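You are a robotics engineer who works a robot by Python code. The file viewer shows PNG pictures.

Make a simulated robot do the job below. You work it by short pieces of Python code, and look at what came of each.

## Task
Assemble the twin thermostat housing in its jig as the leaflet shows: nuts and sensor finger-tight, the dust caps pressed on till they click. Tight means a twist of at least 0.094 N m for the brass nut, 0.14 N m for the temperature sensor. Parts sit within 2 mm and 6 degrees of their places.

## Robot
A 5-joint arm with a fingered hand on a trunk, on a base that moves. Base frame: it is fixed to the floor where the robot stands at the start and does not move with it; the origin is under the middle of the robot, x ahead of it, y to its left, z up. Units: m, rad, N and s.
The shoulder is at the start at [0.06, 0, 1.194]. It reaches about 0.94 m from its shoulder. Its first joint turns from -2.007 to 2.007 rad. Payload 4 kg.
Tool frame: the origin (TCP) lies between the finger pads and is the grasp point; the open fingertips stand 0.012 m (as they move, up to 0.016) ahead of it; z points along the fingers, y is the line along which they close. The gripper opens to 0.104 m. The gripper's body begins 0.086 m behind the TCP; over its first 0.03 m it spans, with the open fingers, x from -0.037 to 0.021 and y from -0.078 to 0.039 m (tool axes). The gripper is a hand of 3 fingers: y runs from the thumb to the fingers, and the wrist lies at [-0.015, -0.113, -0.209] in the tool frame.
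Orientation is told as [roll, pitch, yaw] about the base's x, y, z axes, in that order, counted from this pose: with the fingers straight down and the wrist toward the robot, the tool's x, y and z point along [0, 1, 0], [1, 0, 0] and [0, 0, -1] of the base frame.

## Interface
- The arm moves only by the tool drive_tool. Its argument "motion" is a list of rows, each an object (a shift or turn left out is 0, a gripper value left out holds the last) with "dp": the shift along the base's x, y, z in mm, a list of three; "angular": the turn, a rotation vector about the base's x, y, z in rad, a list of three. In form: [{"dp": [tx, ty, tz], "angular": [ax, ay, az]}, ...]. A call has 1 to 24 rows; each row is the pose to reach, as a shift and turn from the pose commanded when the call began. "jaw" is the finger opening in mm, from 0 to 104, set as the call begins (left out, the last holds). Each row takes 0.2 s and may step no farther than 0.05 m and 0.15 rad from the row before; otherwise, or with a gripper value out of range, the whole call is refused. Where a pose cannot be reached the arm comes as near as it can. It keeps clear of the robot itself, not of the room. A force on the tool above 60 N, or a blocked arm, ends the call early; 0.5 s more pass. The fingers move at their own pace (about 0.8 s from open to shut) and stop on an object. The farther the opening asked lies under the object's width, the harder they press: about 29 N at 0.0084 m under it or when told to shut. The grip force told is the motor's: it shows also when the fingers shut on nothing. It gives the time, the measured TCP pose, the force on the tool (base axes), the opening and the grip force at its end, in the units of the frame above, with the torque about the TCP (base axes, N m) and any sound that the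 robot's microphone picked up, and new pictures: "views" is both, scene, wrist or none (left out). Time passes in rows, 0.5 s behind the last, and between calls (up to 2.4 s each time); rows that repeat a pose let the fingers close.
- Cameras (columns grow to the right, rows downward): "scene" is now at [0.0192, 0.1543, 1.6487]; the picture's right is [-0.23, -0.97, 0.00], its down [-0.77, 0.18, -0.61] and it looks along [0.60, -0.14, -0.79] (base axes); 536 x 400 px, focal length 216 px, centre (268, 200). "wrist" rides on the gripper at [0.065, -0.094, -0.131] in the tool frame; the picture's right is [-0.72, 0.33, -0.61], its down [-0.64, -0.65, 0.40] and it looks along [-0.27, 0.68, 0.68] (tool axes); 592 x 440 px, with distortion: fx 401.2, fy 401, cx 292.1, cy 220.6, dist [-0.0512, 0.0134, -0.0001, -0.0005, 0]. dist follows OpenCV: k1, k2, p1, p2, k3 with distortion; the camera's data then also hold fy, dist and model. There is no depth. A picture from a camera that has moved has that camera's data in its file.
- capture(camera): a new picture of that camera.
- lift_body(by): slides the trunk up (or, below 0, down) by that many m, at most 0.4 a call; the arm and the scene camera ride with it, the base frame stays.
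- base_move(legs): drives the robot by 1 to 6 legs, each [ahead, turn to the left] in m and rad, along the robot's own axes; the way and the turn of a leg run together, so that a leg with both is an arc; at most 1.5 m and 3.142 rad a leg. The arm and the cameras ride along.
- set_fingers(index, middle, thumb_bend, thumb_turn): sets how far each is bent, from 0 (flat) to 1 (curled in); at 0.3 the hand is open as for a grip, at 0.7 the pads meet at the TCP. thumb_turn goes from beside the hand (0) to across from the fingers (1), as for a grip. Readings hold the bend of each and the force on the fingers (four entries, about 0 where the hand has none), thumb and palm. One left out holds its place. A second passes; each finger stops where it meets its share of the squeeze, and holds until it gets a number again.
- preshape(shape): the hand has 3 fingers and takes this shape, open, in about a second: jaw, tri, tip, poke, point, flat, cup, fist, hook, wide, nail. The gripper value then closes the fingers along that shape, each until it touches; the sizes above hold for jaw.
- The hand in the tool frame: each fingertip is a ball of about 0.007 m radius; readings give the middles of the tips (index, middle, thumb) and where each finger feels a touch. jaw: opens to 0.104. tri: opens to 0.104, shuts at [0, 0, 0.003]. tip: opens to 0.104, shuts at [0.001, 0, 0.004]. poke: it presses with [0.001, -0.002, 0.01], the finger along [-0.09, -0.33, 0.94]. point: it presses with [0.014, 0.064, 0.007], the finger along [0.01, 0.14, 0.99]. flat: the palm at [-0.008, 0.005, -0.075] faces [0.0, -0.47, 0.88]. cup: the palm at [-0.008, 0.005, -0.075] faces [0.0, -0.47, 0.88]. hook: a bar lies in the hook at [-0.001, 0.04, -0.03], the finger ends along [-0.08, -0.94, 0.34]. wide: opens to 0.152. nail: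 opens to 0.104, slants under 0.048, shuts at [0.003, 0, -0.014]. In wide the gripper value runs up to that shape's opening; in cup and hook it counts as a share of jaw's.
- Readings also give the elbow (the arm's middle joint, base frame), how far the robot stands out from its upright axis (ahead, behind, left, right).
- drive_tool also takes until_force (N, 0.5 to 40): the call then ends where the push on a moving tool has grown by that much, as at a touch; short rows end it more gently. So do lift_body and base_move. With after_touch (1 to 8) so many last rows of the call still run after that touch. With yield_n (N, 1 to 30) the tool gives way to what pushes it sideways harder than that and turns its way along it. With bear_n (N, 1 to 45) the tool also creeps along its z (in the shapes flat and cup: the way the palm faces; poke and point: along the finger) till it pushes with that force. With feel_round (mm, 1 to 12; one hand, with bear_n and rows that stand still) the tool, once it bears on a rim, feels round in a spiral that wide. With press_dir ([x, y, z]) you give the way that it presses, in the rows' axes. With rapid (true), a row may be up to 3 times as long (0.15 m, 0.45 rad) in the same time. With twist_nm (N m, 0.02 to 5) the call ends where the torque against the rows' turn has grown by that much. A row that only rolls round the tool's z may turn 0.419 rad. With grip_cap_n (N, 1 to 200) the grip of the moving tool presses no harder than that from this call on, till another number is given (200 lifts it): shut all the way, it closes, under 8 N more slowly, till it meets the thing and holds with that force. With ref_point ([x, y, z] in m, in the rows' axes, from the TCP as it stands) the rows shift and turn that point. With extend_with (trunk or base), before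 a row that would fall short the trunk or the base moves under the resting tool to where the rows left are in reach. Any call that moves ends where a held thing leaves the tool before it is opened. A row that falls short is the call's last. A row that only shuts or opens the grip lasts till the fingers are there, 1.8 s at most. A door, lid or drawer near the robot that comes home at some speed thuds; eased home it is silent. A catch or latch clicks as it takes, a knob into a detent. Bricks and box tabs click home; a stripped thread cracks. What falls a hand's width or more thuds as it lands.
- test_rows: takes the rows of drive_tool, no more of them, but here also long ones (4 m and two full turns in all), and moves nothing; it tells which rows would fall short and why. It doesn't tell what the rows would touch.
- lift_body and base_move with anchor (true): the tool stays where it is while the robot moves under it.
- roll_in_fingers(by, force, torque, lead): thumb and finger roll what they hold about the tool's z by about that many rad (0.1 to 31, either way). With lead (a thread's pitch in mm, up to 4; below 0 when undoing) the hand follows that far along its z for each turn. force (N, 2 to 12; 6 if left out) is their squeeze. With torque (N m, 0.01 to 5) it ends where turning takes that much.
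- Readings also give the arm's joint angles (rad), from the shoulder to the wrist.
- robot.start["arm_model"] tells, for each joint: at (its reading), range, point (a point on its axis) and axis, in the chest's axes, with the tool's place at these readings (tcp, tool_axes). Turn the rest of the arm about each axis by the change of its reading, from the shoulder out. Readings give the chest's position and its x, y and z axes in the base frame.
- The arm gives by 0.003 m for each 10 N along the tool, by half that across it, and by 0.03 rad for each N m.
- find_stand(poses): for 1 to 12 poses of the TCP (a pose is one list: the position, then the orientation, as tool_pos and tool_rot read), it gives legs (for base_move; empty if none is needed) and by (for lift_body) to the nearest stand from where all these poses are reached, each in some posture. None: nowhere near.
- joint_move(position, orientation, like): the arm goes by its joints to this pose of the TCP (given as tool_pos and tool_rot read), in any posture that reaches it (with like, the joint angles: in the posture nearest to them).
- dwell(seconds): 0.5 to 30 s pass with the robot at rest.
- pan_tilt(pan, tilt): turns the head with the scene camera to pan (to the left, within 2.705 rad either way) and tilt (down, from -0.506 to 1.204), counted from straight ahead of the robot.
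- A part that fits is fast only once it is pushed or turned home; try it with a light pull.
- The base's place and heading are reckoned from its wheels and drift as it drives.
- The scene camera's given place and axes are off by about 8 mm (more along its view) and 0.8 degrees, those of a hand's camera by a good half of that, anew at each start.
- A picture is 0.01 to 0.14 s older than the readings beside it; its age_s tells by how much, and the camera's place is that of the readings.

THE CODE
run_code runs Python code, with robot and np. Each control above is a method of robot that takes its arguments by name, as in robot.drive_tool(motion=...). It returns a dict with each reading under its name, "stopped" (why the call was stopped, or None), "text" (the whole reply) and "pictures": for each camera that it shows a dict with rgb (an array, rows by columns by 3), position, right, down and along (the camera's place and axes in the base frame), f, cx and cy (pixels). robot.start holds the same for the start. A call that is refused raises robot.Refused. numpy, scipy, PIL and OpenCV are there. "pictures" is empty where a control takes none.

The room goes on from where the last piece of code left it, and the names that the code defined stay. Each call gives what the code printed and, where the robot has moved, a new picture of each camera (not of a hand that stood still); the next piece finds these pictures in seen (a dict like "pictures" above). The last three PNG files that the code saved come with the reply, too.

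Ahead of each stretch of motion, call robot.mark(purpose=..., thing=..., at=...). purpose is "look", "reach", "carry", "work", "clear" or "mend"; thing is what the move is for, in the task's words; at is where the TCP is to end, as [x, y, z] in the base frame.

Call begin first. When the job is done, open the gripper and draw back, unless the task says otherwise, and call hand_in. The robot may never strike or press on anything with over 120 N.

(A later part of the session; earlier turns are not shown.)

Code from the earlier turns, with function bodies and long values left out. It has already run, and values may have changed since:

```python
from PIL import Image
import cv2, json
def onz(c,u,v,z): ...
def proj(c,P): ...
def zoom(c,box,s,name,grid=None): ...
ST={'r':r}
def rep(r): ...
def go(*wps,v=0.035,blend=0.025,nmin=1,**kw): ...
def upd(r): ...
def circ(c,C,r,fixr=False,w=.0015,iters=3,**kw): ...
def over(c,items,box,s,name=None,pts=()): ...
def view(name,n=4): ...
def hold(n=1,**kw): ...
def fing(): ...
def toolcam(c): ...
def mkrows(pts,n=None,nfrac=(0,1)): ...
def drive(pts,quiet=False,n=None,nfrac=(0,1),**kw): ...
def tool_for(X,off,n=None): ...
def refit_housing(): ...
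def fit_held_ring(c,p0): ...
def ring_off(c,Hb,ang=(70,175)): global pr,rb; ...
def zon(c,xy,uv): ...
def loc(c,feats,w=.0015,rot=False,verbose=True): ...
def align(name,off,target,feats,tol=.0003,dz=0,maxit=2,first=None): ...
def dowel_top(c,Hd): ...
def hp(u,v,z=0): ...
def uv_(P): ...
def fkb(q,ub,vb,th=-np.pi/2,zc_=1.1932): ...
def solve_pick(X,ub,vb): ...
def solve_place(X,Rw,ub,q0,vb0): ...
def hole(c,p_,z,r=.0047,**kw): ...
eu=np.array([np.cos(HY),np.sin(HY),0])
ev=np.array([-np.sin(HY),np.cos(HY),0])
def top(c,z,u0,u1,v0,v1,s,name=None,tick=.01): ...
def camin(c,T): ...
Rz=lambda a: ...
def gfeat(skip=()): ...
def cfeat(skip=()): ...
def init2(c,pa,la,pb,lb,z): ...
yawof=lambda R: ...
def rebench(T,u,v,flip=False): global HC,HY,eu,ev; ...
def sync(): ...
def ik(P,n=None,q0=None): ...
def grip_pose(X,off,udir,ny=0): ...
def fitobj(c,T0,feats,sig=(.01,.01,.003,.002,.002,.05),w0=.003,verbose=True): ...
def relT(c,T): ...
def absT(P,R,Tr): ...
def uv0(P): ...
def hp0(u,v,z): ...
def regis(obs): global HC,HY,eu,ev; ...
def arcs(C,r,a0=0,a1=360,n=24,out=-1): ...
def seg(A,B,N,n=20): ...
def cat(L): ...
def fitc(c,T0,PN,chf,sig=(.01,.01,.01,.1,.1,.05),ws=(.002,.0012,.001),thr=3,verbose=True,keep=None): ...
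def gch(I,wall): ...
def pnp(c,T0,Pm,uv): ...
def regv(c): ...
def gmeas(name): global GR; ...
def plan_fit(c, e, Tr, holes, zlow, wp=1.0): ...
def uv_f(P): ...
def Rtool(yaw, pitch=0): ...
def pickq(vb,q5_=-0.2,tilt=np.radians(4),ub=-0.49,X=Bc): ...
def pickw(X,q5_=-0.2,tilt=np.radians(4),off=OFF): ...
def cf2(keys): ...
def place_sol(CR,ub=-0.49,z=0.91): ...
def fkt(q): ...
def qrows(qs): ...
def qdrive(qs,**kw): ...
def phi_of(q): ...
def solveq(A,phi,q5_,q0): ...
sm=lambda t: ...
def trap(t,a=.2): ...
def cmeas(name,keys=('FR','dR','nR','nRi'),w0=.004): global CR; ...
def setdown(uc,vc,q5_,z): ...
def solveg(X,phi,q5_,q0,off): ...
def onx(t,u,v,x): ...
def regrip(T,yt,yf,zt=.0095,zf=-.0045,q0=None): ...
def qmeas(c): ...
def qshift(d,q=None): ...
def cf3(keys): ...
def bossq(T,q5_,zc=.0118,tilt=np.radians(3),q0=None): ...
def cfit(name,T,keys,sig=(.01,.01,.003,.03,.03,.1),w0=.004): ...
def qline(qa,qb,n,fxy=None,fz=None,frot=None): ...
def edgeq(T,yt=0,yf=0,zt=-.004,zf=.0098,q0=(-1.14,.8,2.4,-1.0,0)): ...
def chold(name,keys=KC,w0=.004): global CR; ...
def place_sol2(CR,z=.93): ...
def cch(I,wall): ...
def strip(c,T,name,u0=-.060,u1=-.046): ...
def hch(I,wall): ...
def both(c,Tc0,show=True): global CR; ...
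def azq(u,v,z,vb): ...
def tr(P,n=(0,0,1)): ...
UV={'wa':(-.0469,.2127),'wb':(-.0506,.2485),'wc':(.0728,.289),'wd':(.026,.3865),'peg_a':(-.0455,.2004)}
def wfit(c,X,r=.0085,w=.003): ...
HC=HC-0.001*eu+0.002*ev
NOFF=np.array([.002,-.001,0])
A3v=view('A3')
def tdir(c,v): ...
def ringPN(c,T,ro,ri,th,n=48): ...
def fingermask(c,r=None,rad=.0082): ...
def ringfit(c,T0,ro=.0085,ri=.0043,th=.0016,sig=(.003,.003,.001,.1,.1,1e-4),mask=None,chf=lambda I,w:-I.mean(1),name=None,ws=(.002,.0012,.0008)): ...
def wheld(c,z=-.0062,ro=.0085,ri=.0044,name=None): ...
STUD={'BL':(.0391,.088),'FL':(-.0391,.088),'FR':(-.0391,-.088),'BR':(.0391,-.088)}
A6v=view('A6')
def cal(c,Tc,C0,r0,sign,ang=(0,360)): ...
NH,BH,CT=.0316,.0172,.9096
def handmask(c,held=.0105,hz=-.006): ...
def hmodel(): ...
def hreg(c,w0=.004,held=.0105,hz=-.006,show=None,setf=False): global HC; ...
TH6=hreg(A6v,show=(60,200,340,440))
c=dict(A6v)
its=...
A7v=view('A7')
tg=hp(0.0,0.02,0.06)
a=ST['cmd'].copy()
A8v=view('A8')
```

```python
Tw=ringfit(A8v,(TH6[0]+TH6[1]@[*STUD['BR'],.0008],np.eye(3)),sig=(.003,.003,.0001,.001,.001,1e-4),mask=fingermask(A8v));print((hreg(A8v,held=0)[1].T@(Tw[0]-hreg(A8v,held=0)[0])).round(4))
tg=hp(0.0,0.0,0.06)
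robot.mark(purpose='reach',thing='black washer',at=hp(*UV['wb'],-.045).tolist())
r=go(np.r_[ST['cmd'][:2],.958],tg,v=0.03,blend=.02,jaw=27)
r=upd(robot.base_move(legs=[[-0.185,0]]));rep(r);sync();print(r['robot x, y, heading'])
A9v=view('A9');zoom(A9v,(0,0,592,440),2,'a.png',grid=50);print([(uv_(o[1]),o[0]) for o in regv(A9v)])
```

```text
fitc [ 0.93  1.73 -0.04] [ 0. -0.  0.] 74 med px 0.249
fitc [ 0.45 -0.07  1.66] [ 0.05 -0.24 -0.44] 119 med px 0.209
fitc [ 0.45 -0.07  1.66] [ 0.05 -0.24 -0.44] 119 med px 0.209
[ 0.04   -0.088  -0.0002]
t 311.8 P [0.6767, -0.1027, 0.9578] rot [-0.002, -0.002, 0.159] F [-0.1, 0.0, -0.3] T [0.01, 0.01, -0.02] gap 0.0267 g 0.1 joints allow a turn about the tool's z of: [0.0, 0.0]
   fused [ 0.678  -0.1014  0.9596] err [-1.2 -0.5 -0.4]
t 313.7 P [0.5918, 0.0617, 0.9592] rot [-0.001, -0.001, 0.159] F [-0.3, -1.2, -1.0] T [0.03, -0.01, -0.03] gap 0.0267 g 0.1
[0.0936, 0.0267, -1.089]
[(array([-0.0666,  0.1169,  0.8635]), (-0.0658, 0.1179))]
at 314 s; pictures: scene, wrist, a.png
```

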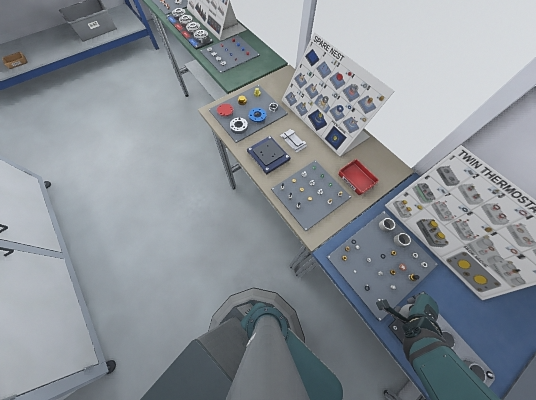

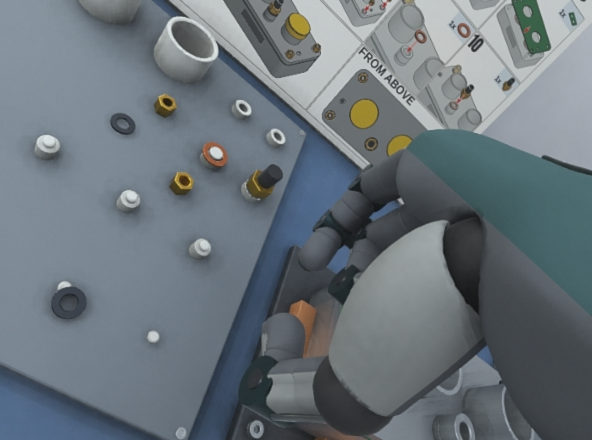

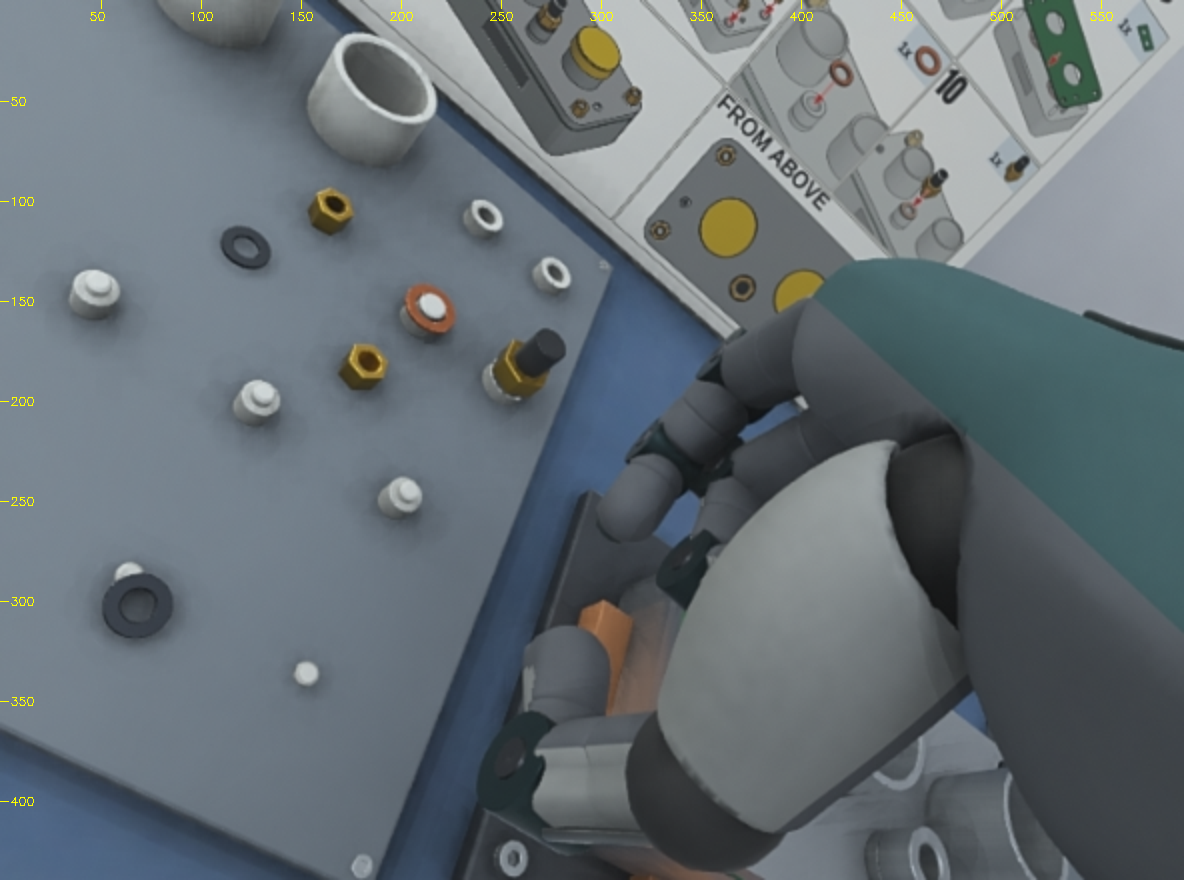

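```python
HC=HC-0.0008*eu-0.001*ev
def tiltfit(c,X,name=None):
    T=(np.array(X),np.eye(3))
    for i in range(2): T=ringfit(c,T,.0085,.0044,sig=(.003,.003,.0005,.3,.3,1e-4),name=name)
    n=T[1][:,2];nb=np.array([n@eu,n@ev]);print(uv_(T[0]),'tilt',np.degrees(np.arccos(n[2])).round(1),'high side',np.degrees(np.arctan2(-nb[1],-nb[0])).round());return T
Tb=tiltfit(A9v,onz(A9v,69,302,.8605),'a.png');tiltfit(A3v,onz(A3v,227,230,.8605),'b.png')
C,rr,m,E=circ(A9v,onz(A9v,64,287,.8605),.0035,sign=-1,ang=(0,160),fixr=True);print('peg',uv_(C),m,len(E))
C,rr,m,E=circ(A9v,onz(A9v,153,336,.8605),.0035,sign=-1);print('peg a',uv_(C),rr,m,len(E));zoom(A9v,(135,320,170,355),20,'c.png')
```

```text
fitc [-0.32 -0.11  0.23] [ 6.32  0.3  -0.  ] 96 med px 0.199
fitc [-0.06 -0.01  0.2 ] [ 2.12 -0.19 -0.  ] 96 med px 0.192
[-0.0512  0.2489  0.8609] tilt 8.4 high side 75.0
fitc [ 0.16 -0.39  0.2 ] [10.23 -5.75  0.  ] 95 med px 0.17
fitc [ 0.07  0.04 -0.1 ] [ 0.16 -0.05 -0.  ] 94 med px 0.157
[-0.0499  0.2496  0.8606] tilt 11.9 high side 46.0
peg [-0.0452  0.2551  0.8605] 0.04896957137865235 72
peg a [-0.0452  0.2004  0.8605] 0.0032698026913181486 0.07408920647840084 72
at 314 s; pictures: a.png, b.png, c.png
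```

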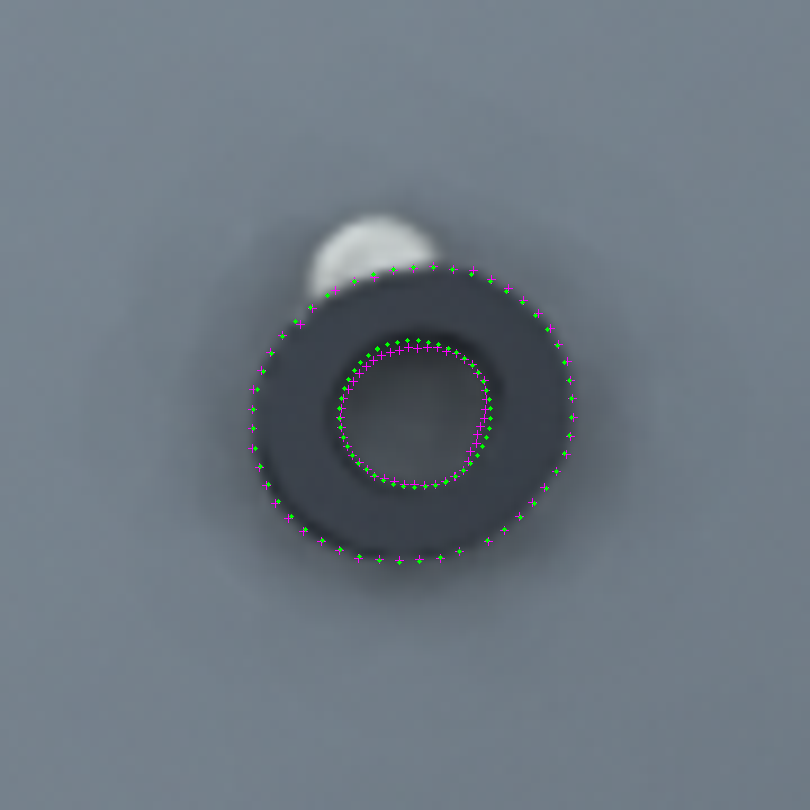

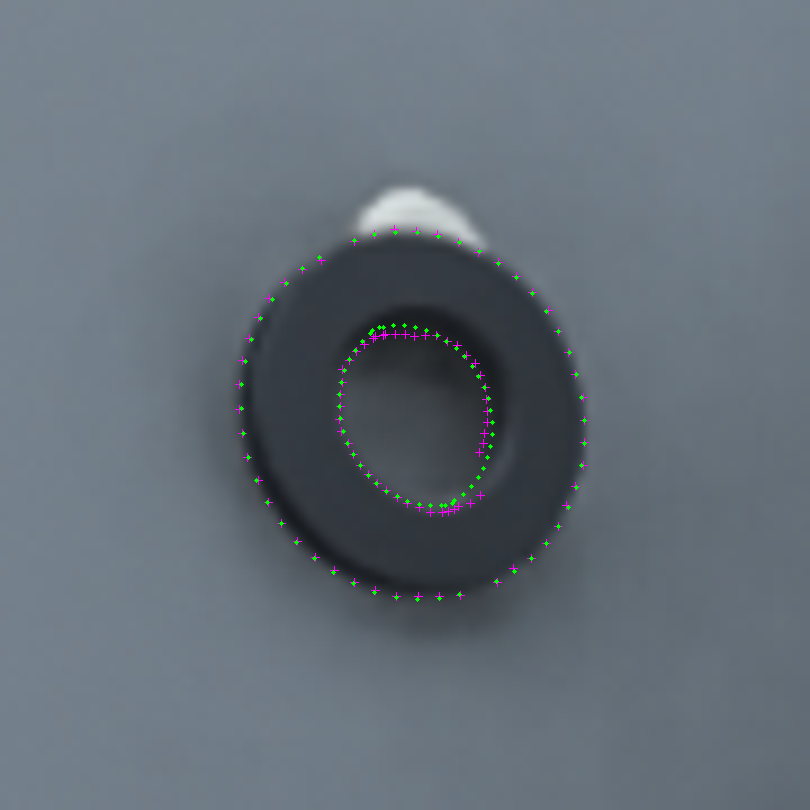

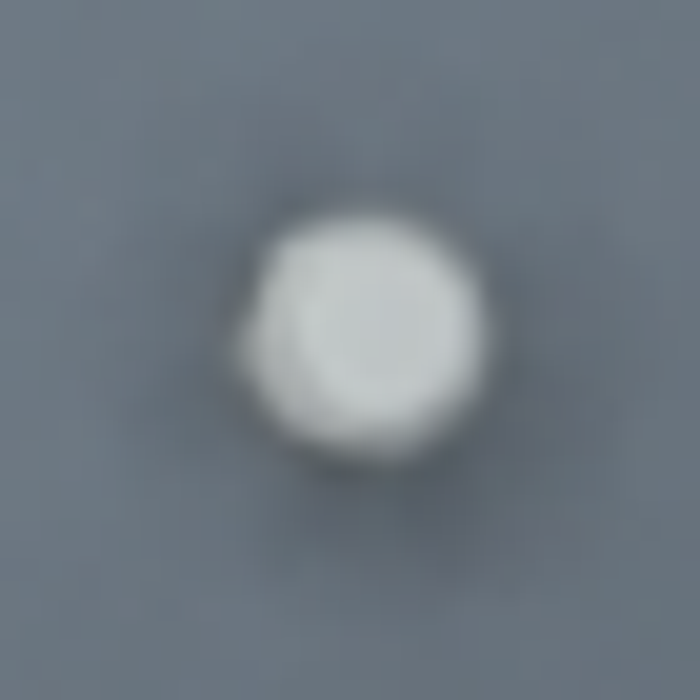

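```python
Xw=hp(-.0507,.249,.8606-.9)
Ph,nh,qh=pickw(np.r_[Xw[:2],.8605]-0.0008*ev,q5_=0.14,tilt=0.0,off=NOFF);print(qh,nh)
robot.mark(purpose='reach',thing='black washer',at=Ph.tolist())
r=go(Ph+[0,0,.04],Ph,v=0.025,n=nh,nfrac=(0,.6));fing()
B1=view('B1');T=(Xw,Tb[1]);T=ringfit(B1,T,.0085,.0044,sig=(.003,.003,.0001,.1,.1,1e-4),mask=fingermask(B1),name='a.png');print(uv_(T[0]),'in tool',B1['R'].T@(T[0]-B1['P']))
```

```text
[-1.3756  0.7674  2.2278 -0.5042  0.14  ] [-0.0849  0.      0.9964]
t 315.8 P [0.5646, 0.1205, 0.8615] rot [0.085, 0.0, 0.176] F [0.3, -0.8, 0.1] T [-0.07, 0.01, 0.02] gap 0.0268 g 0.0 joints allow a turn about the tool's z of: [0.0, 0.0]
   fused [0.5655 0.1211 0.8615] err [-0.2 -1.   1.2]
tips [[0.0015, 0.0208, -0.0134], [-0.0096, -0.0037, -0.0469], [0.0025, -0.0211, -0.0155]] ff [0.0, 0.0, 0.1, 0.1, 0.0, 0.1] {}
fitc [ 0.01  0.23 -0.05] [ 2.57 -6.33 -0.  ] 75 med px 0.115
[-0.0506  0.2492  0.8605] in tool [ 0.0038 -0.0005  0.0014]
at 316 s; pictures: scene, wrist, a.png
```

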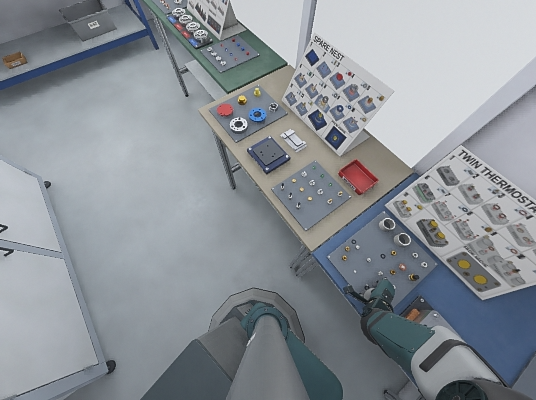

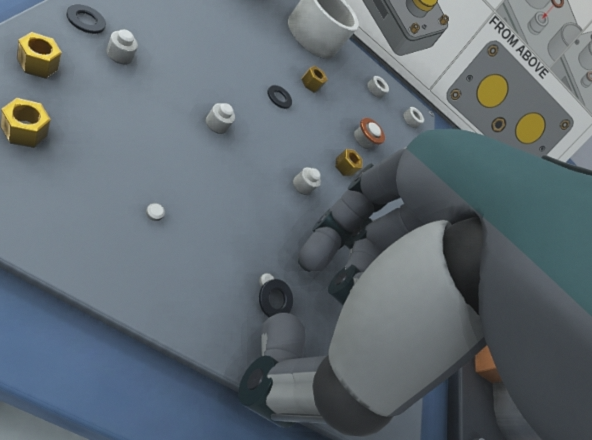

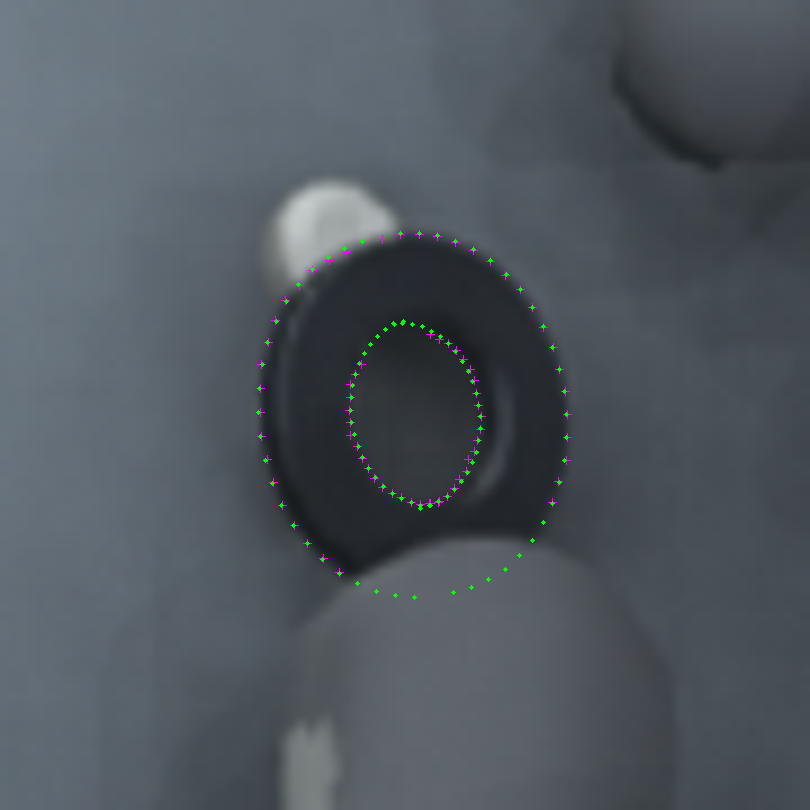

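```python
qm=qmeas(B1);qa=ik(ST['cmd'])[0]
Pg,ng,qg=pickw(T[0]+[0,0,.001],q5_=0.14,tilt=np.radians(-5),off=np.array([.003,-.001,-.006]));qg=qg+(qa-qm)
L=qline(qa,qg,3);L+=[qshift([0,0,-z],qg) for z in(.0015,.003,.0045)]
r=qdrive(L,until_force=2.5);fing()
r=hold(5,jaw=0,grip_cap_n=5,bear_n=2.5);fing()
B2=view('B2');zoom(B2,(220,210,360,350),7,'a.png')
robot.mark(purpose='carry',thing='black washer',at=hp(*STUD['FR'],.006).tolist())
r=drive([ST['cmd']+[0,0,z] for z in(.004,.010,.016)]);fing()
B3=view('B3');WO=wheld(B3,name='b.png')
```

```text
t 317.5 P [0.5668, 0.1233, 0.8521] rot [0.096, -0.08, 0.175] F [0.1, 0.6, 1.4] T [0.0, 0.05, -0.02] gap 0.0268 g 0.1 touch: [-, -, [-0.0025, -0.0238, -0.0085]] joints allow a turn about the tool's z of: [0.0, 0.0] stopped in row 6: the force on the tool changed by as much as was asked; the commanded pose now lies on the row's line, as far along as the tool got
   q [-1.377  0.812  2.253 -0.654  0.143] want [-1.378  0.826  2.252 -0.674  0.143]
tips [[0.0015, 0.0208, -0.0134], [-0.0096, -0.0037, -0.0469], [0.0024, -0.0218, -0.0153]] ff [0.1, 0.0, 0.0, 0.0, 1.5, 0.0] {'touch': [None, None, [-0.0025, -0.0238, -0.0085]]}
t 319.8 P [0.5665, 0.1232, 0.8525] rot [0.097, -0.083, 0.175] F [0.0, -0.5, 3.0] T [0.04, -0.02, -0.03] gap 0.0109 g 4.9 mean force: [-0.77, -0.84, 2.43] touch: [[0.0053, 0.0072, -0.0085], -, [0.0027, -0.01, -0.0074]] joints allow a turn about the tool's z of: [0.0, 0.0]
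   fused [0.5663 0.1232 0.853 ] err [0. 0. 0.]
tips [[0.0044, 0.0119, -0.014], [-0.0088, -0.0019, -0.0568], [0.0028, -0.0149, -0.0143]] ff [7.3, 0.0, 0.1, 0.1, 7.5, 0.1] {'touch': [[0.0053, 0.0072, -0.0085], None, [0.0027, -0.01, -0.0074]]}
t 320.8 P [0.5663, 0.123, 0.8682] rot [0.095, -0.079, 0.175] F [0.3, -0.7, 0.1] T [-0.01, -0.03, 0.0] gap 0.0107 g 5.5 touch: [[0.0053, 0.0072, -0.0074], -, [0.0035, -0.01, -0.0083]] joints allow a turn about the tool's z of: [0.0, 0.0]
   fused [0.5669 0.1234 0.869 ] err [ 0.6  0.2 -0.1]
tips [[0.0034, 0.013, -0.0126], [-0.0088, -0.0019, -0.0568], [0.0028, -0.0149, -0.0143]] ff [6.1, 0.1, 0.0, 0.0, 6.0, 0.0] {'touch': [[0.0053, 0.0072, -0.0074], None, [0.0035, -0.01, -0.0083]]}
fitc [1.03 0.31 0.03] [ 0.66  7.7  -0.  ] 49 med px 0.224
held [ 0.003  -0.0009 -0.0062] [-0.13  0.01 -0.99]
at 321 s; pictures: scene, wrist, a.png, b.png
```

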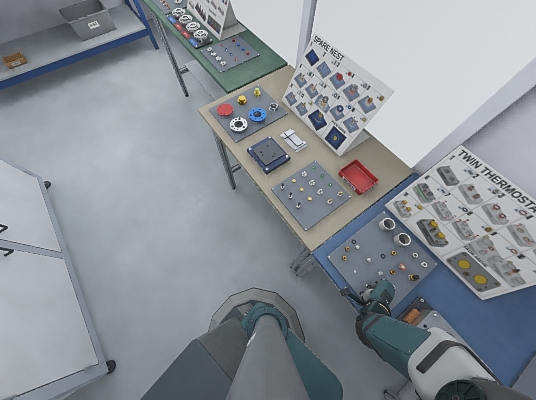

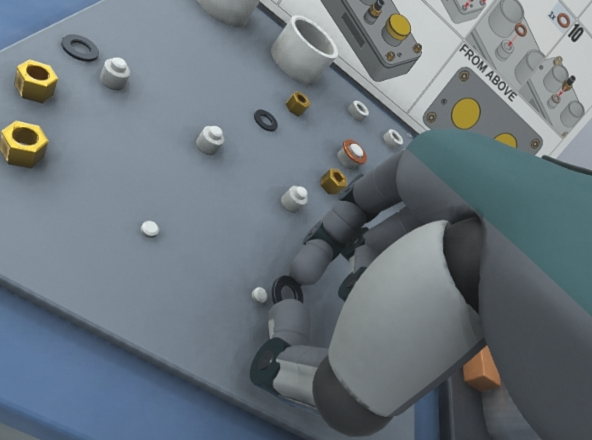

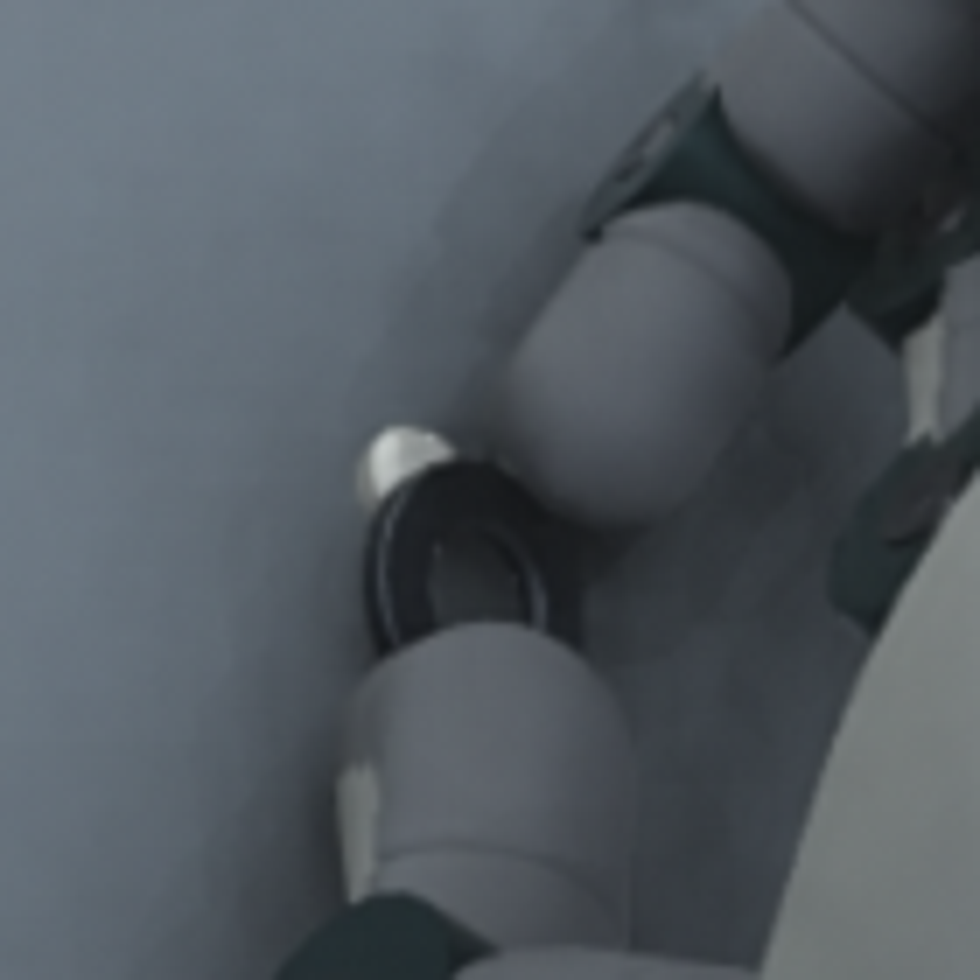

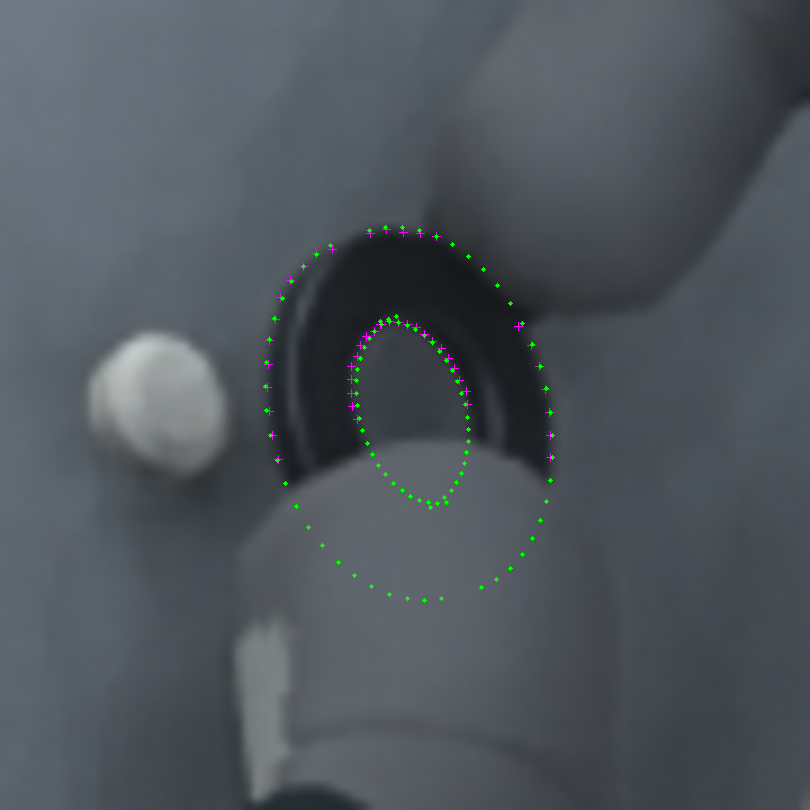

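```python
def hover_stud(key,n,WO,via=None,h=.0065):
    Xs=hp(*STUD[key],.0202);Ph=tool_for(Xs+[0,0,h],WO,n)
    robot.mark(purpose='carry',thing=THING,at=Ph.tolist())
    zt=via or .942
    r=go(np.r_[ST['cmd'][:2],zt],np.r_[Ph[:2],zt],Ph,v=0.03,blend=.035,n=n,nfrac=(0.1,.8));fing();return Xs
def stud_err(name,key,z=-.0062):
    c=view(name);W=wheld(c,z);T=hreg(c);Xs=T[0]+T[1]@[*STUD[key],.0106];d=Xs-(c['P']+c['R']@W);print('stud-washer',(d*1000).round(2))
    g=dict(c);g['rgb']=255*np.clip(c['rgb']/220,0,1)**.7
    over(g,[(T[0]+T[1]@[*STUD[key],z_],r_) for z_,r_ in((.0106,.003),(0,.004))],(235,260,325,345),11,'a.png');return c,d
THING='black washer'
hover_stud('FL',[.11,0,1],WO);B4,d=stud_err('B4','FL')
```

```text
t 323.2 P [0.6183, -0.0304, 0.9215] rot [-0.109, -0.005, 0.126] F [-0.8, -1.1, -0.3] T [0.01, 0.01, 0.01] gap 0.0078 g 4.9 touch: [[0.0036, 0.0072, -0.0054], -, [0.005, -0.0089, -0.0082]] joints allow a turn about the tool's z of: [0.0, 0.0]
   fused [ 0.6188 -0.03    0.9211] err [-0.3  1.1  0.2]
tips [[0.0033, 0.0113, -0.0126], [-0.0088, -0.0019, -0.0568], [0.002, -0.0137, -0.0151]] ff [4.9, 0.0, 0.0, 0.1, 4.9, 0.0] {'touch': [[0.0036, 0.0072, -0.0054], None, [0.005, -0.0089, -0.0082]]}
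fitc [ 1.47 -1.4   0.  ] [-5.35  9.44 -0.  ] 20 med px 0.501
held [ 0.0035 -0.0026 -0.0062] [-0.16 -0.09 -0.98]
fitc [ 0.58 -0.02  0.82] [ 0.03 -0.05 -0.31] 26 med px 0.089
stud-washer [ 3.11 -0.7  -6.09]
at 323 s; pictures: scene, wrist, a.png
```

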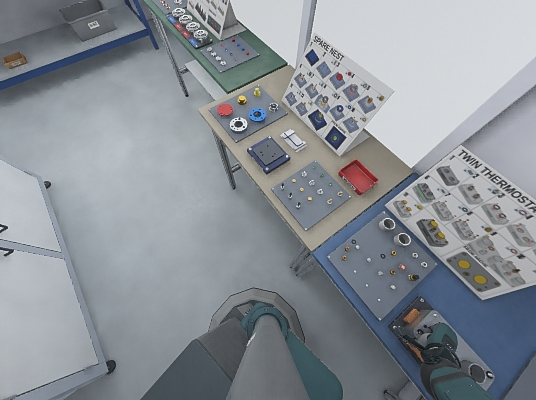

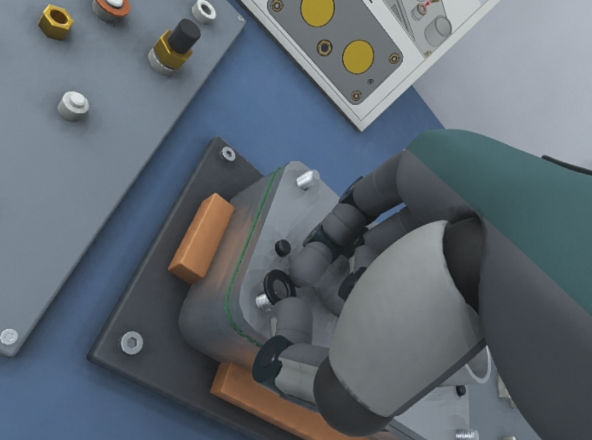

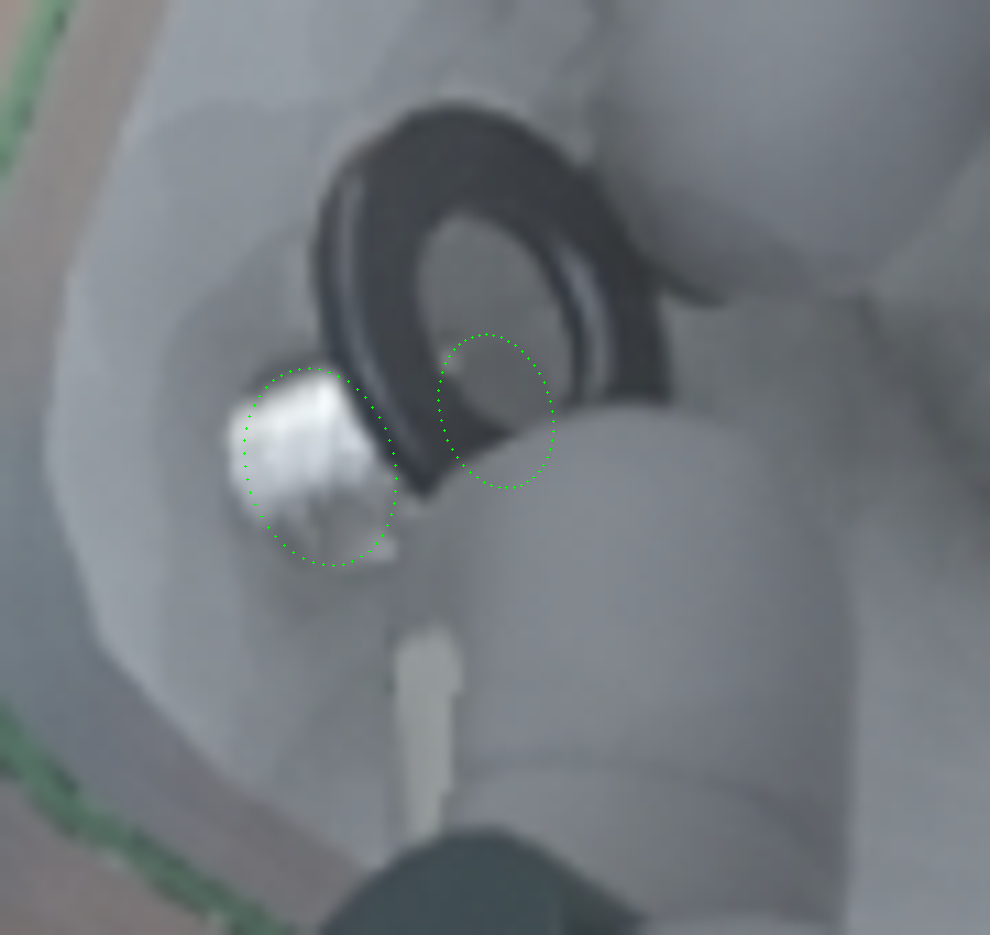

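```python
def wheld(c,z=-.0062,ro=.0085,ri=.0044,name=None,p=None):
    t=toolcam(c);best=None
    for X in([np.array([x,-.0012,z]) for x in(.002,.005,-.001)] if p is None else [onz(t,*p,z)]):
        T=(X,np.diag([1,-1,-1.]));m=fingermask(c);keep=lambda p:not m[int(round(p[1])),int(round(p[0]))]
        for ws in((.002,.0012),(.0012,.0008)):
            PN=ringPN(t,T,ro,ri,.0016);T,E=fitc(t,T,PN,lambda I,w:-I.mean(1),sig=(.003,.003,.0001,.15,.15,1e-4),ws=ws,thr=2,keep=keep,verbose=False)
        pp=proj(camin(t,T),PN[0]);sc=sum(np.linalg.norm(pp-e_,axis=1).min()<.6 for e_ in E)
        if best is None or sc>best[0]: best=(sc,T,E,PN)
    sc,T,E,PN=best;print('held',T[0].round(4),T[1][:,2].round(2),'score',sc)
    if name:
        u,v=proj(t,T[0])[0];x0,y0=int(u-45),int(v-45);a=over(c,[],(x0,y0,x0+90,y0+90),9,pts=E)
        for p in (proj(camin(t,T),PN[0])-[x0,y0]+.5)*9: cv2.circle(a,(int(p[0]),int(p[1])),2,(0,255,0),-1)
        Image.fromarray(a).save(name)
    return T[0]
W=wheld(B4,p=(279.5,289),name='a.png');print(wheld(B4))
obs=regv(B4);dd=np.mean([o[1][:2]-hp(*o[0])[:2] for o in obs],0);print(dd,len(obs))
T=hreg(B4);Xs=T[0]+T[1]@[*STUD['FL'],.0106];Xs2=hp(*STUD['FL'],.0202)+np.r_[dd,0];print(Xs,Xs2)
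for X in(Xs,Xs2): print(((X-(B4['P']+B4['R']@W))*1000).round(2))
```

```text
held [ 0.0074 -0.0008 -0.0061] [-0.07  0.11 -0.99] score 60
held [ 0.0069 -0.     -0.0062] [ 0.21  0.03 -0.98] score 39
[ 0.0069 -0.     -0.0062]
[0.0005 0.0005] 2
fitc [ 0.58 -0.02  0.82] [ 0.03 -0.05 -0.31] 26 med px 0.089
[ 0.6188 -0.0272  0.921 ] [ 0.6183 -0.027   0.9202]
[ 1.84 -4.78 -5.6 ]
[ 1.4  -4.53 -6.4 ]
at 323 s; pictures: a.png
```

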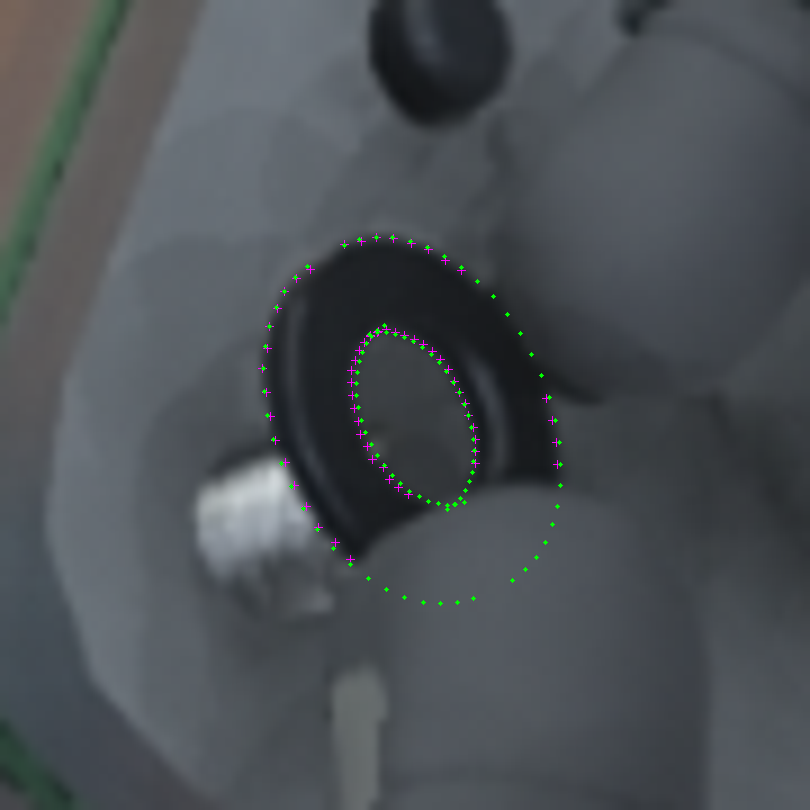

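```python
r=go(ST['cmd']+np.array([1.4,-4.7,-3.2])*1e-3,nmin=3);fing()
B5=view('B5');W=wheld(B5,p=(279.5,289),name='a.png')
obs=regv(B5);dd=np.mean([o[1][:2]-hp(*o[0])[:2] for o in obs],0);T=hreg(B5,held=.014);Xs=T[0]+T[1]@[*STUD['FL'],.0106];Xs2=hp(*STUD['FL'],.0202)+np.r_[dd,0]
for X in(Xs,Xs2): print(((X-(B5['P']+B5['R']@W))*1000).round(2))
```

```text
t 324.2 P [0.62, -0.0348, 0.9163] rot [-0.112, -0.009, 0.116] F [-0.7, 0.4, 1.0] T [-0.01, -0.05, 0.04] gap 0.0078 g 5.2 touch: [[0.0038, 0.0064, -0.0065], [-0.0133, 0.0292, -0.0238], [0.005, -0.0085, -0.0077]] joints allow a turn about the tool's z of: [0.0, 0.0]
   fused [ 0.6206 -0.0351  0.9173] err [ 0.1  0.7 -0.4]
tips [[0.0033, 0.0113, -0.0126], [-0.0088, -0.0019, -0.0568], [0.002, -0.0137, -0.0151]] ff [4.9, 0.9, 0.0, 0.1, 4.9, 0.0] {'touch': [[0.0038, 0.0064, -0.0065], [-0.0133, 0.0292, -0.0238], [0.005, -0.0085, -0.0077]]}
held [ 0.0074 -0.0009 -0.0061] [-0.07  0.1  -0.99] score 61
fitc [ 0.24 -0.2   0.82] [ 0.03 -0.05 -0.28] 27 med px 0.106
[-0.19  0.23 -1.65]
[-0.61  0.27 -2.46]
at 324 s; pictures: scene, wrist, a.png
```

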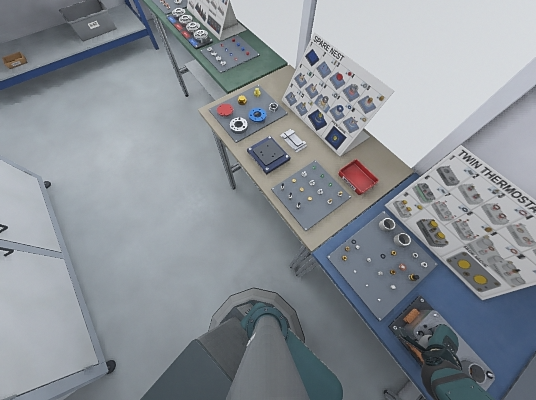

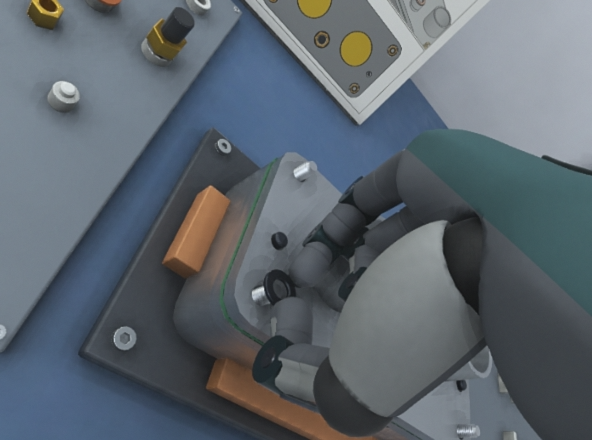

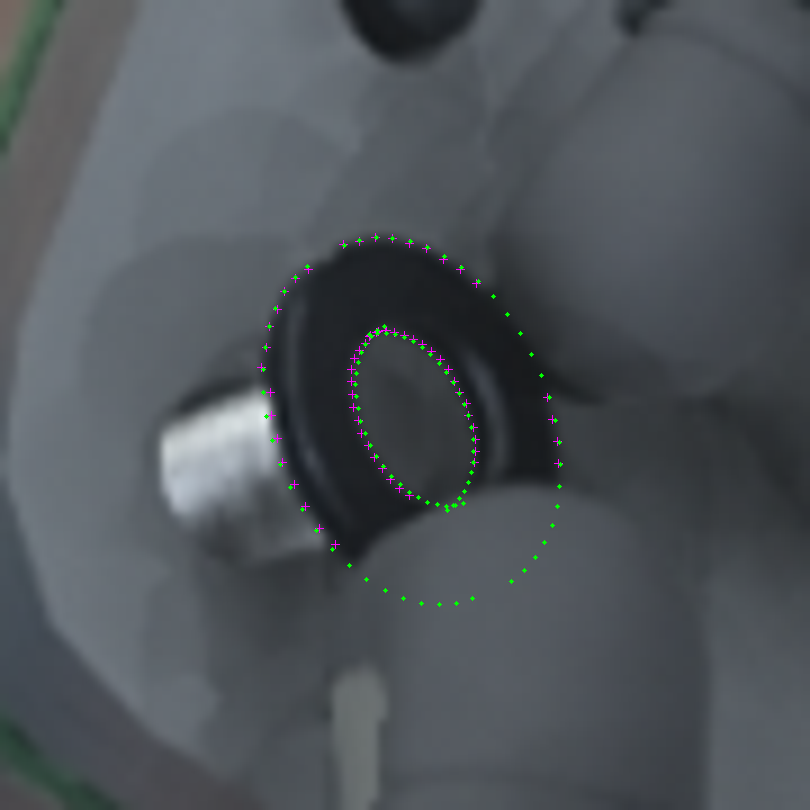

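```python
qa=ik(ST['cmd'])[0];pa,Ra=fkt(qa);G=pa+Ra@W+[-.0004,.0002,0];pha=phi_of(qa)
L=[];q=qa
for dz,dp in((0.0003,4),(0,8),(-.0015,9),(-.0035,9),(-.0055,9),(-.007,9)):
    q=solveg(G+[0,0,dz],pha+np.radians(dp),qa[4],q,W);L.append(q)
r=qdrive(L,until_force=2.5);fing()
B6=view('B6');zoom(B6,(220,230,360,370),7,'a.png');print((B6['P']+B6['R']@W)[2]-CT)
```

```text
t 325.7 P [0.6203, -0.0342, 0.9098] rot [-0.131, -0.159, 0.115] F [-0.5, 0.8, -0.3] T [-0.01, 0.02, 0.02] gap 0.0081 g 4.7 touch: [[0.0038, 0.0061, -0.0076], -, [0.0063, -0.0087, -0.007]] joints allow a turn about the tool's z of: [0.0, 0.0]
   q [-1.059  0.668  2.255 -0.597 -0.178] want [-1.058  0.668  2.252 -0.589 -0.181]
tips [[0.0033, 0.0113, -0.0126], [-0.0088, -0.0019, -0.0568], [0.002, -0.0137, -0.0151]] ff [4.9, 0.1, 0.0, 0.0, 4.9, 0.0] {'touch': [[0.0038, 0.0061, -0.0076], None, [0.0063, -0.0087, -0.007]]}
0.006006016303544359
at 326 s; pictures: scene, wrist, a.png
```

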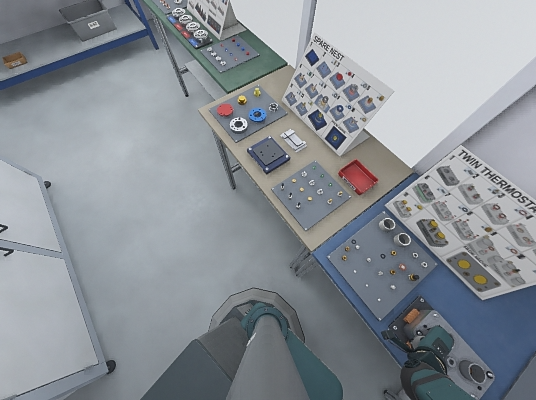

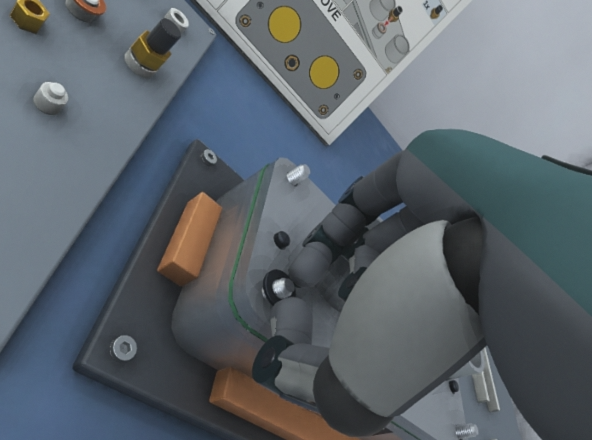

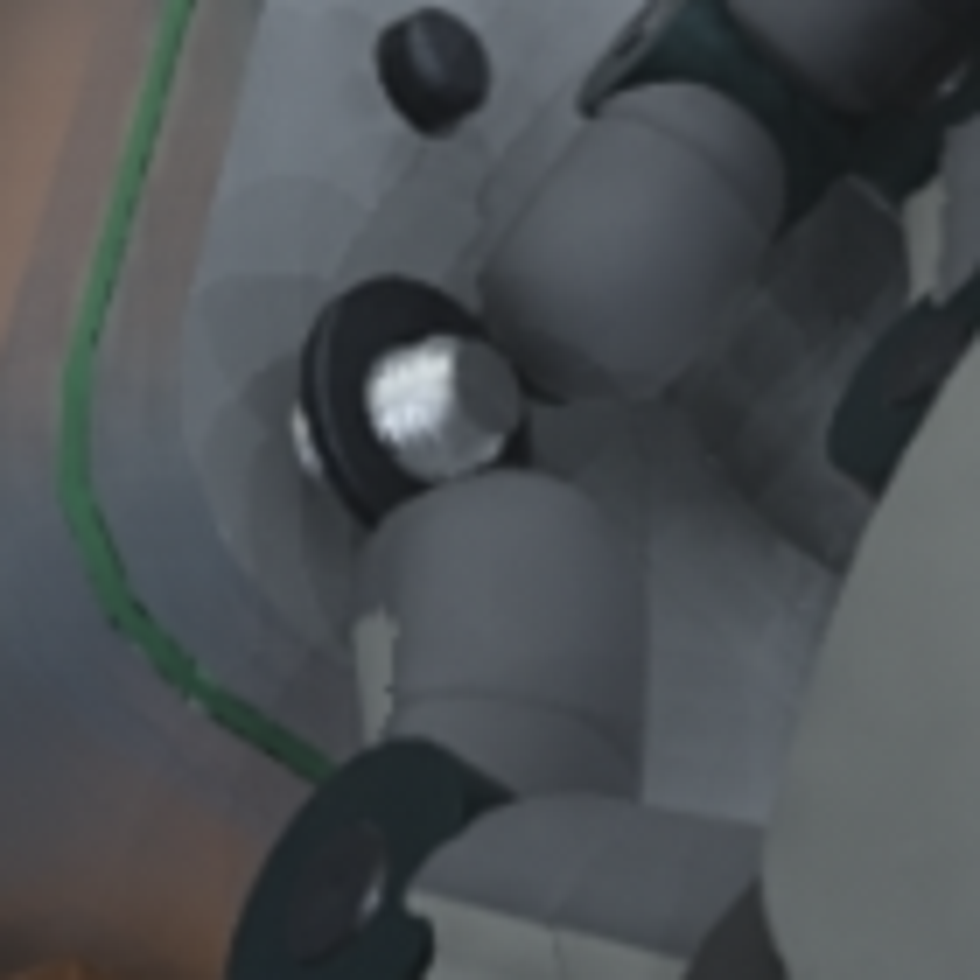

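```python
robot.mark(purpose='clear',thing='black washer',at=(ST['cmd']+[0,0,.02]).tolist())
a=ST['cmd'].copy()
r=drive([a,a+[0,0,.002],a+[-.001,.001,.009],a+[-.002,.003,.02]],jaw=18)
B7=view('B7');zoom(B7,(200,240,340,380),6,'b.png')
def hover_tray(key,jaw=27,zt=.93,q5_=0.0,zh=.8595,X=None):
    Xw=hp(*UV[key],-.0412) if X is None else X
    Ph,nh,qh=pickw(np.r_[Xw[:2],zh],q5_=q5_,tilt=0.0,off=NOFF);print(qh)
    robot.mark(purpose='reach',thing=THING,at=Ph.tolist())
    zt=max(zt,ST['cmd'][2]);m=ST['cmd']*.4+Ph*.6
    r=go(np.r_[ST['cmd'][:2],zt],np.r_[m[:2],zt],Ph+[0,0,.035],Ph,v=0.03,blend=.04,n=nh,nfrac=(.1,.7),jaw=jaw);fing();return Xw
def flatfit(name,X):
    c=view(name);T=(np.r_[X[:2],.8588],np.eye(3))
    T=ringfit(c,T,.0085,.0044,sig=(.004,.004,.0001,.001,.001,1e-4),mask=fingermask(c),name='a.png',ws=(.003,.002,.0012,.0008));w=c['R'].T@(T[0]-c['P']);print(uv_(T[0]),'in tool',w.round(4));return c,w
Xw=hover_tray('wc',zt=.94);B8,w=flatfit('B8',Xw)
```

```text
t 327.5 P [0.6172, -0.032, 0.9299] rot [-0.13, -0.16, 0.116] F [-0.3, -0.1, 0.0] T [0.02, 0.03, -0.02] gap 0.0185 g 0.0 joints allow a turn about the tool's z of: [0.0, 0.0]
   fused [ 0.6179 -0.032   0.9302] err [-1.2  0.7 -0.8]
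[-1.4478  0.9189  1.7682 -0.1911  0.    ]
t 330.4 P [0.6745, 0.1952, 0.858] rot [0.002, -0.006, 0.357] F [-0.2, -0.6, -0.3] T [0.01, -0.01, 0.03] gap 0.0265 g 0.1 joints allow a turn about the tool's z of: [0.0, 0.0]
   fused [0.6744 0.1955 0.8587] err [ 0.   1.2 -0.8]
tips [[0.0024, 0.0201, -0.0145], [-0.0084, -0.0031, -0.0465], [0.0016, -0.0206, -0.015]] ff [0.1, 0.1, 0.0, 0.0, 0.0, 0.0] {}
fitc [-0.21 -0.   -0.06] [0.01 0.01 0.  ] 69 med px 0.186
[0.0726 0.2891 0.8587] in tool [ 0.0014 -0.0016  0.0001]
at 330 s; pictures: scene, wrist, b.png, a.png
```

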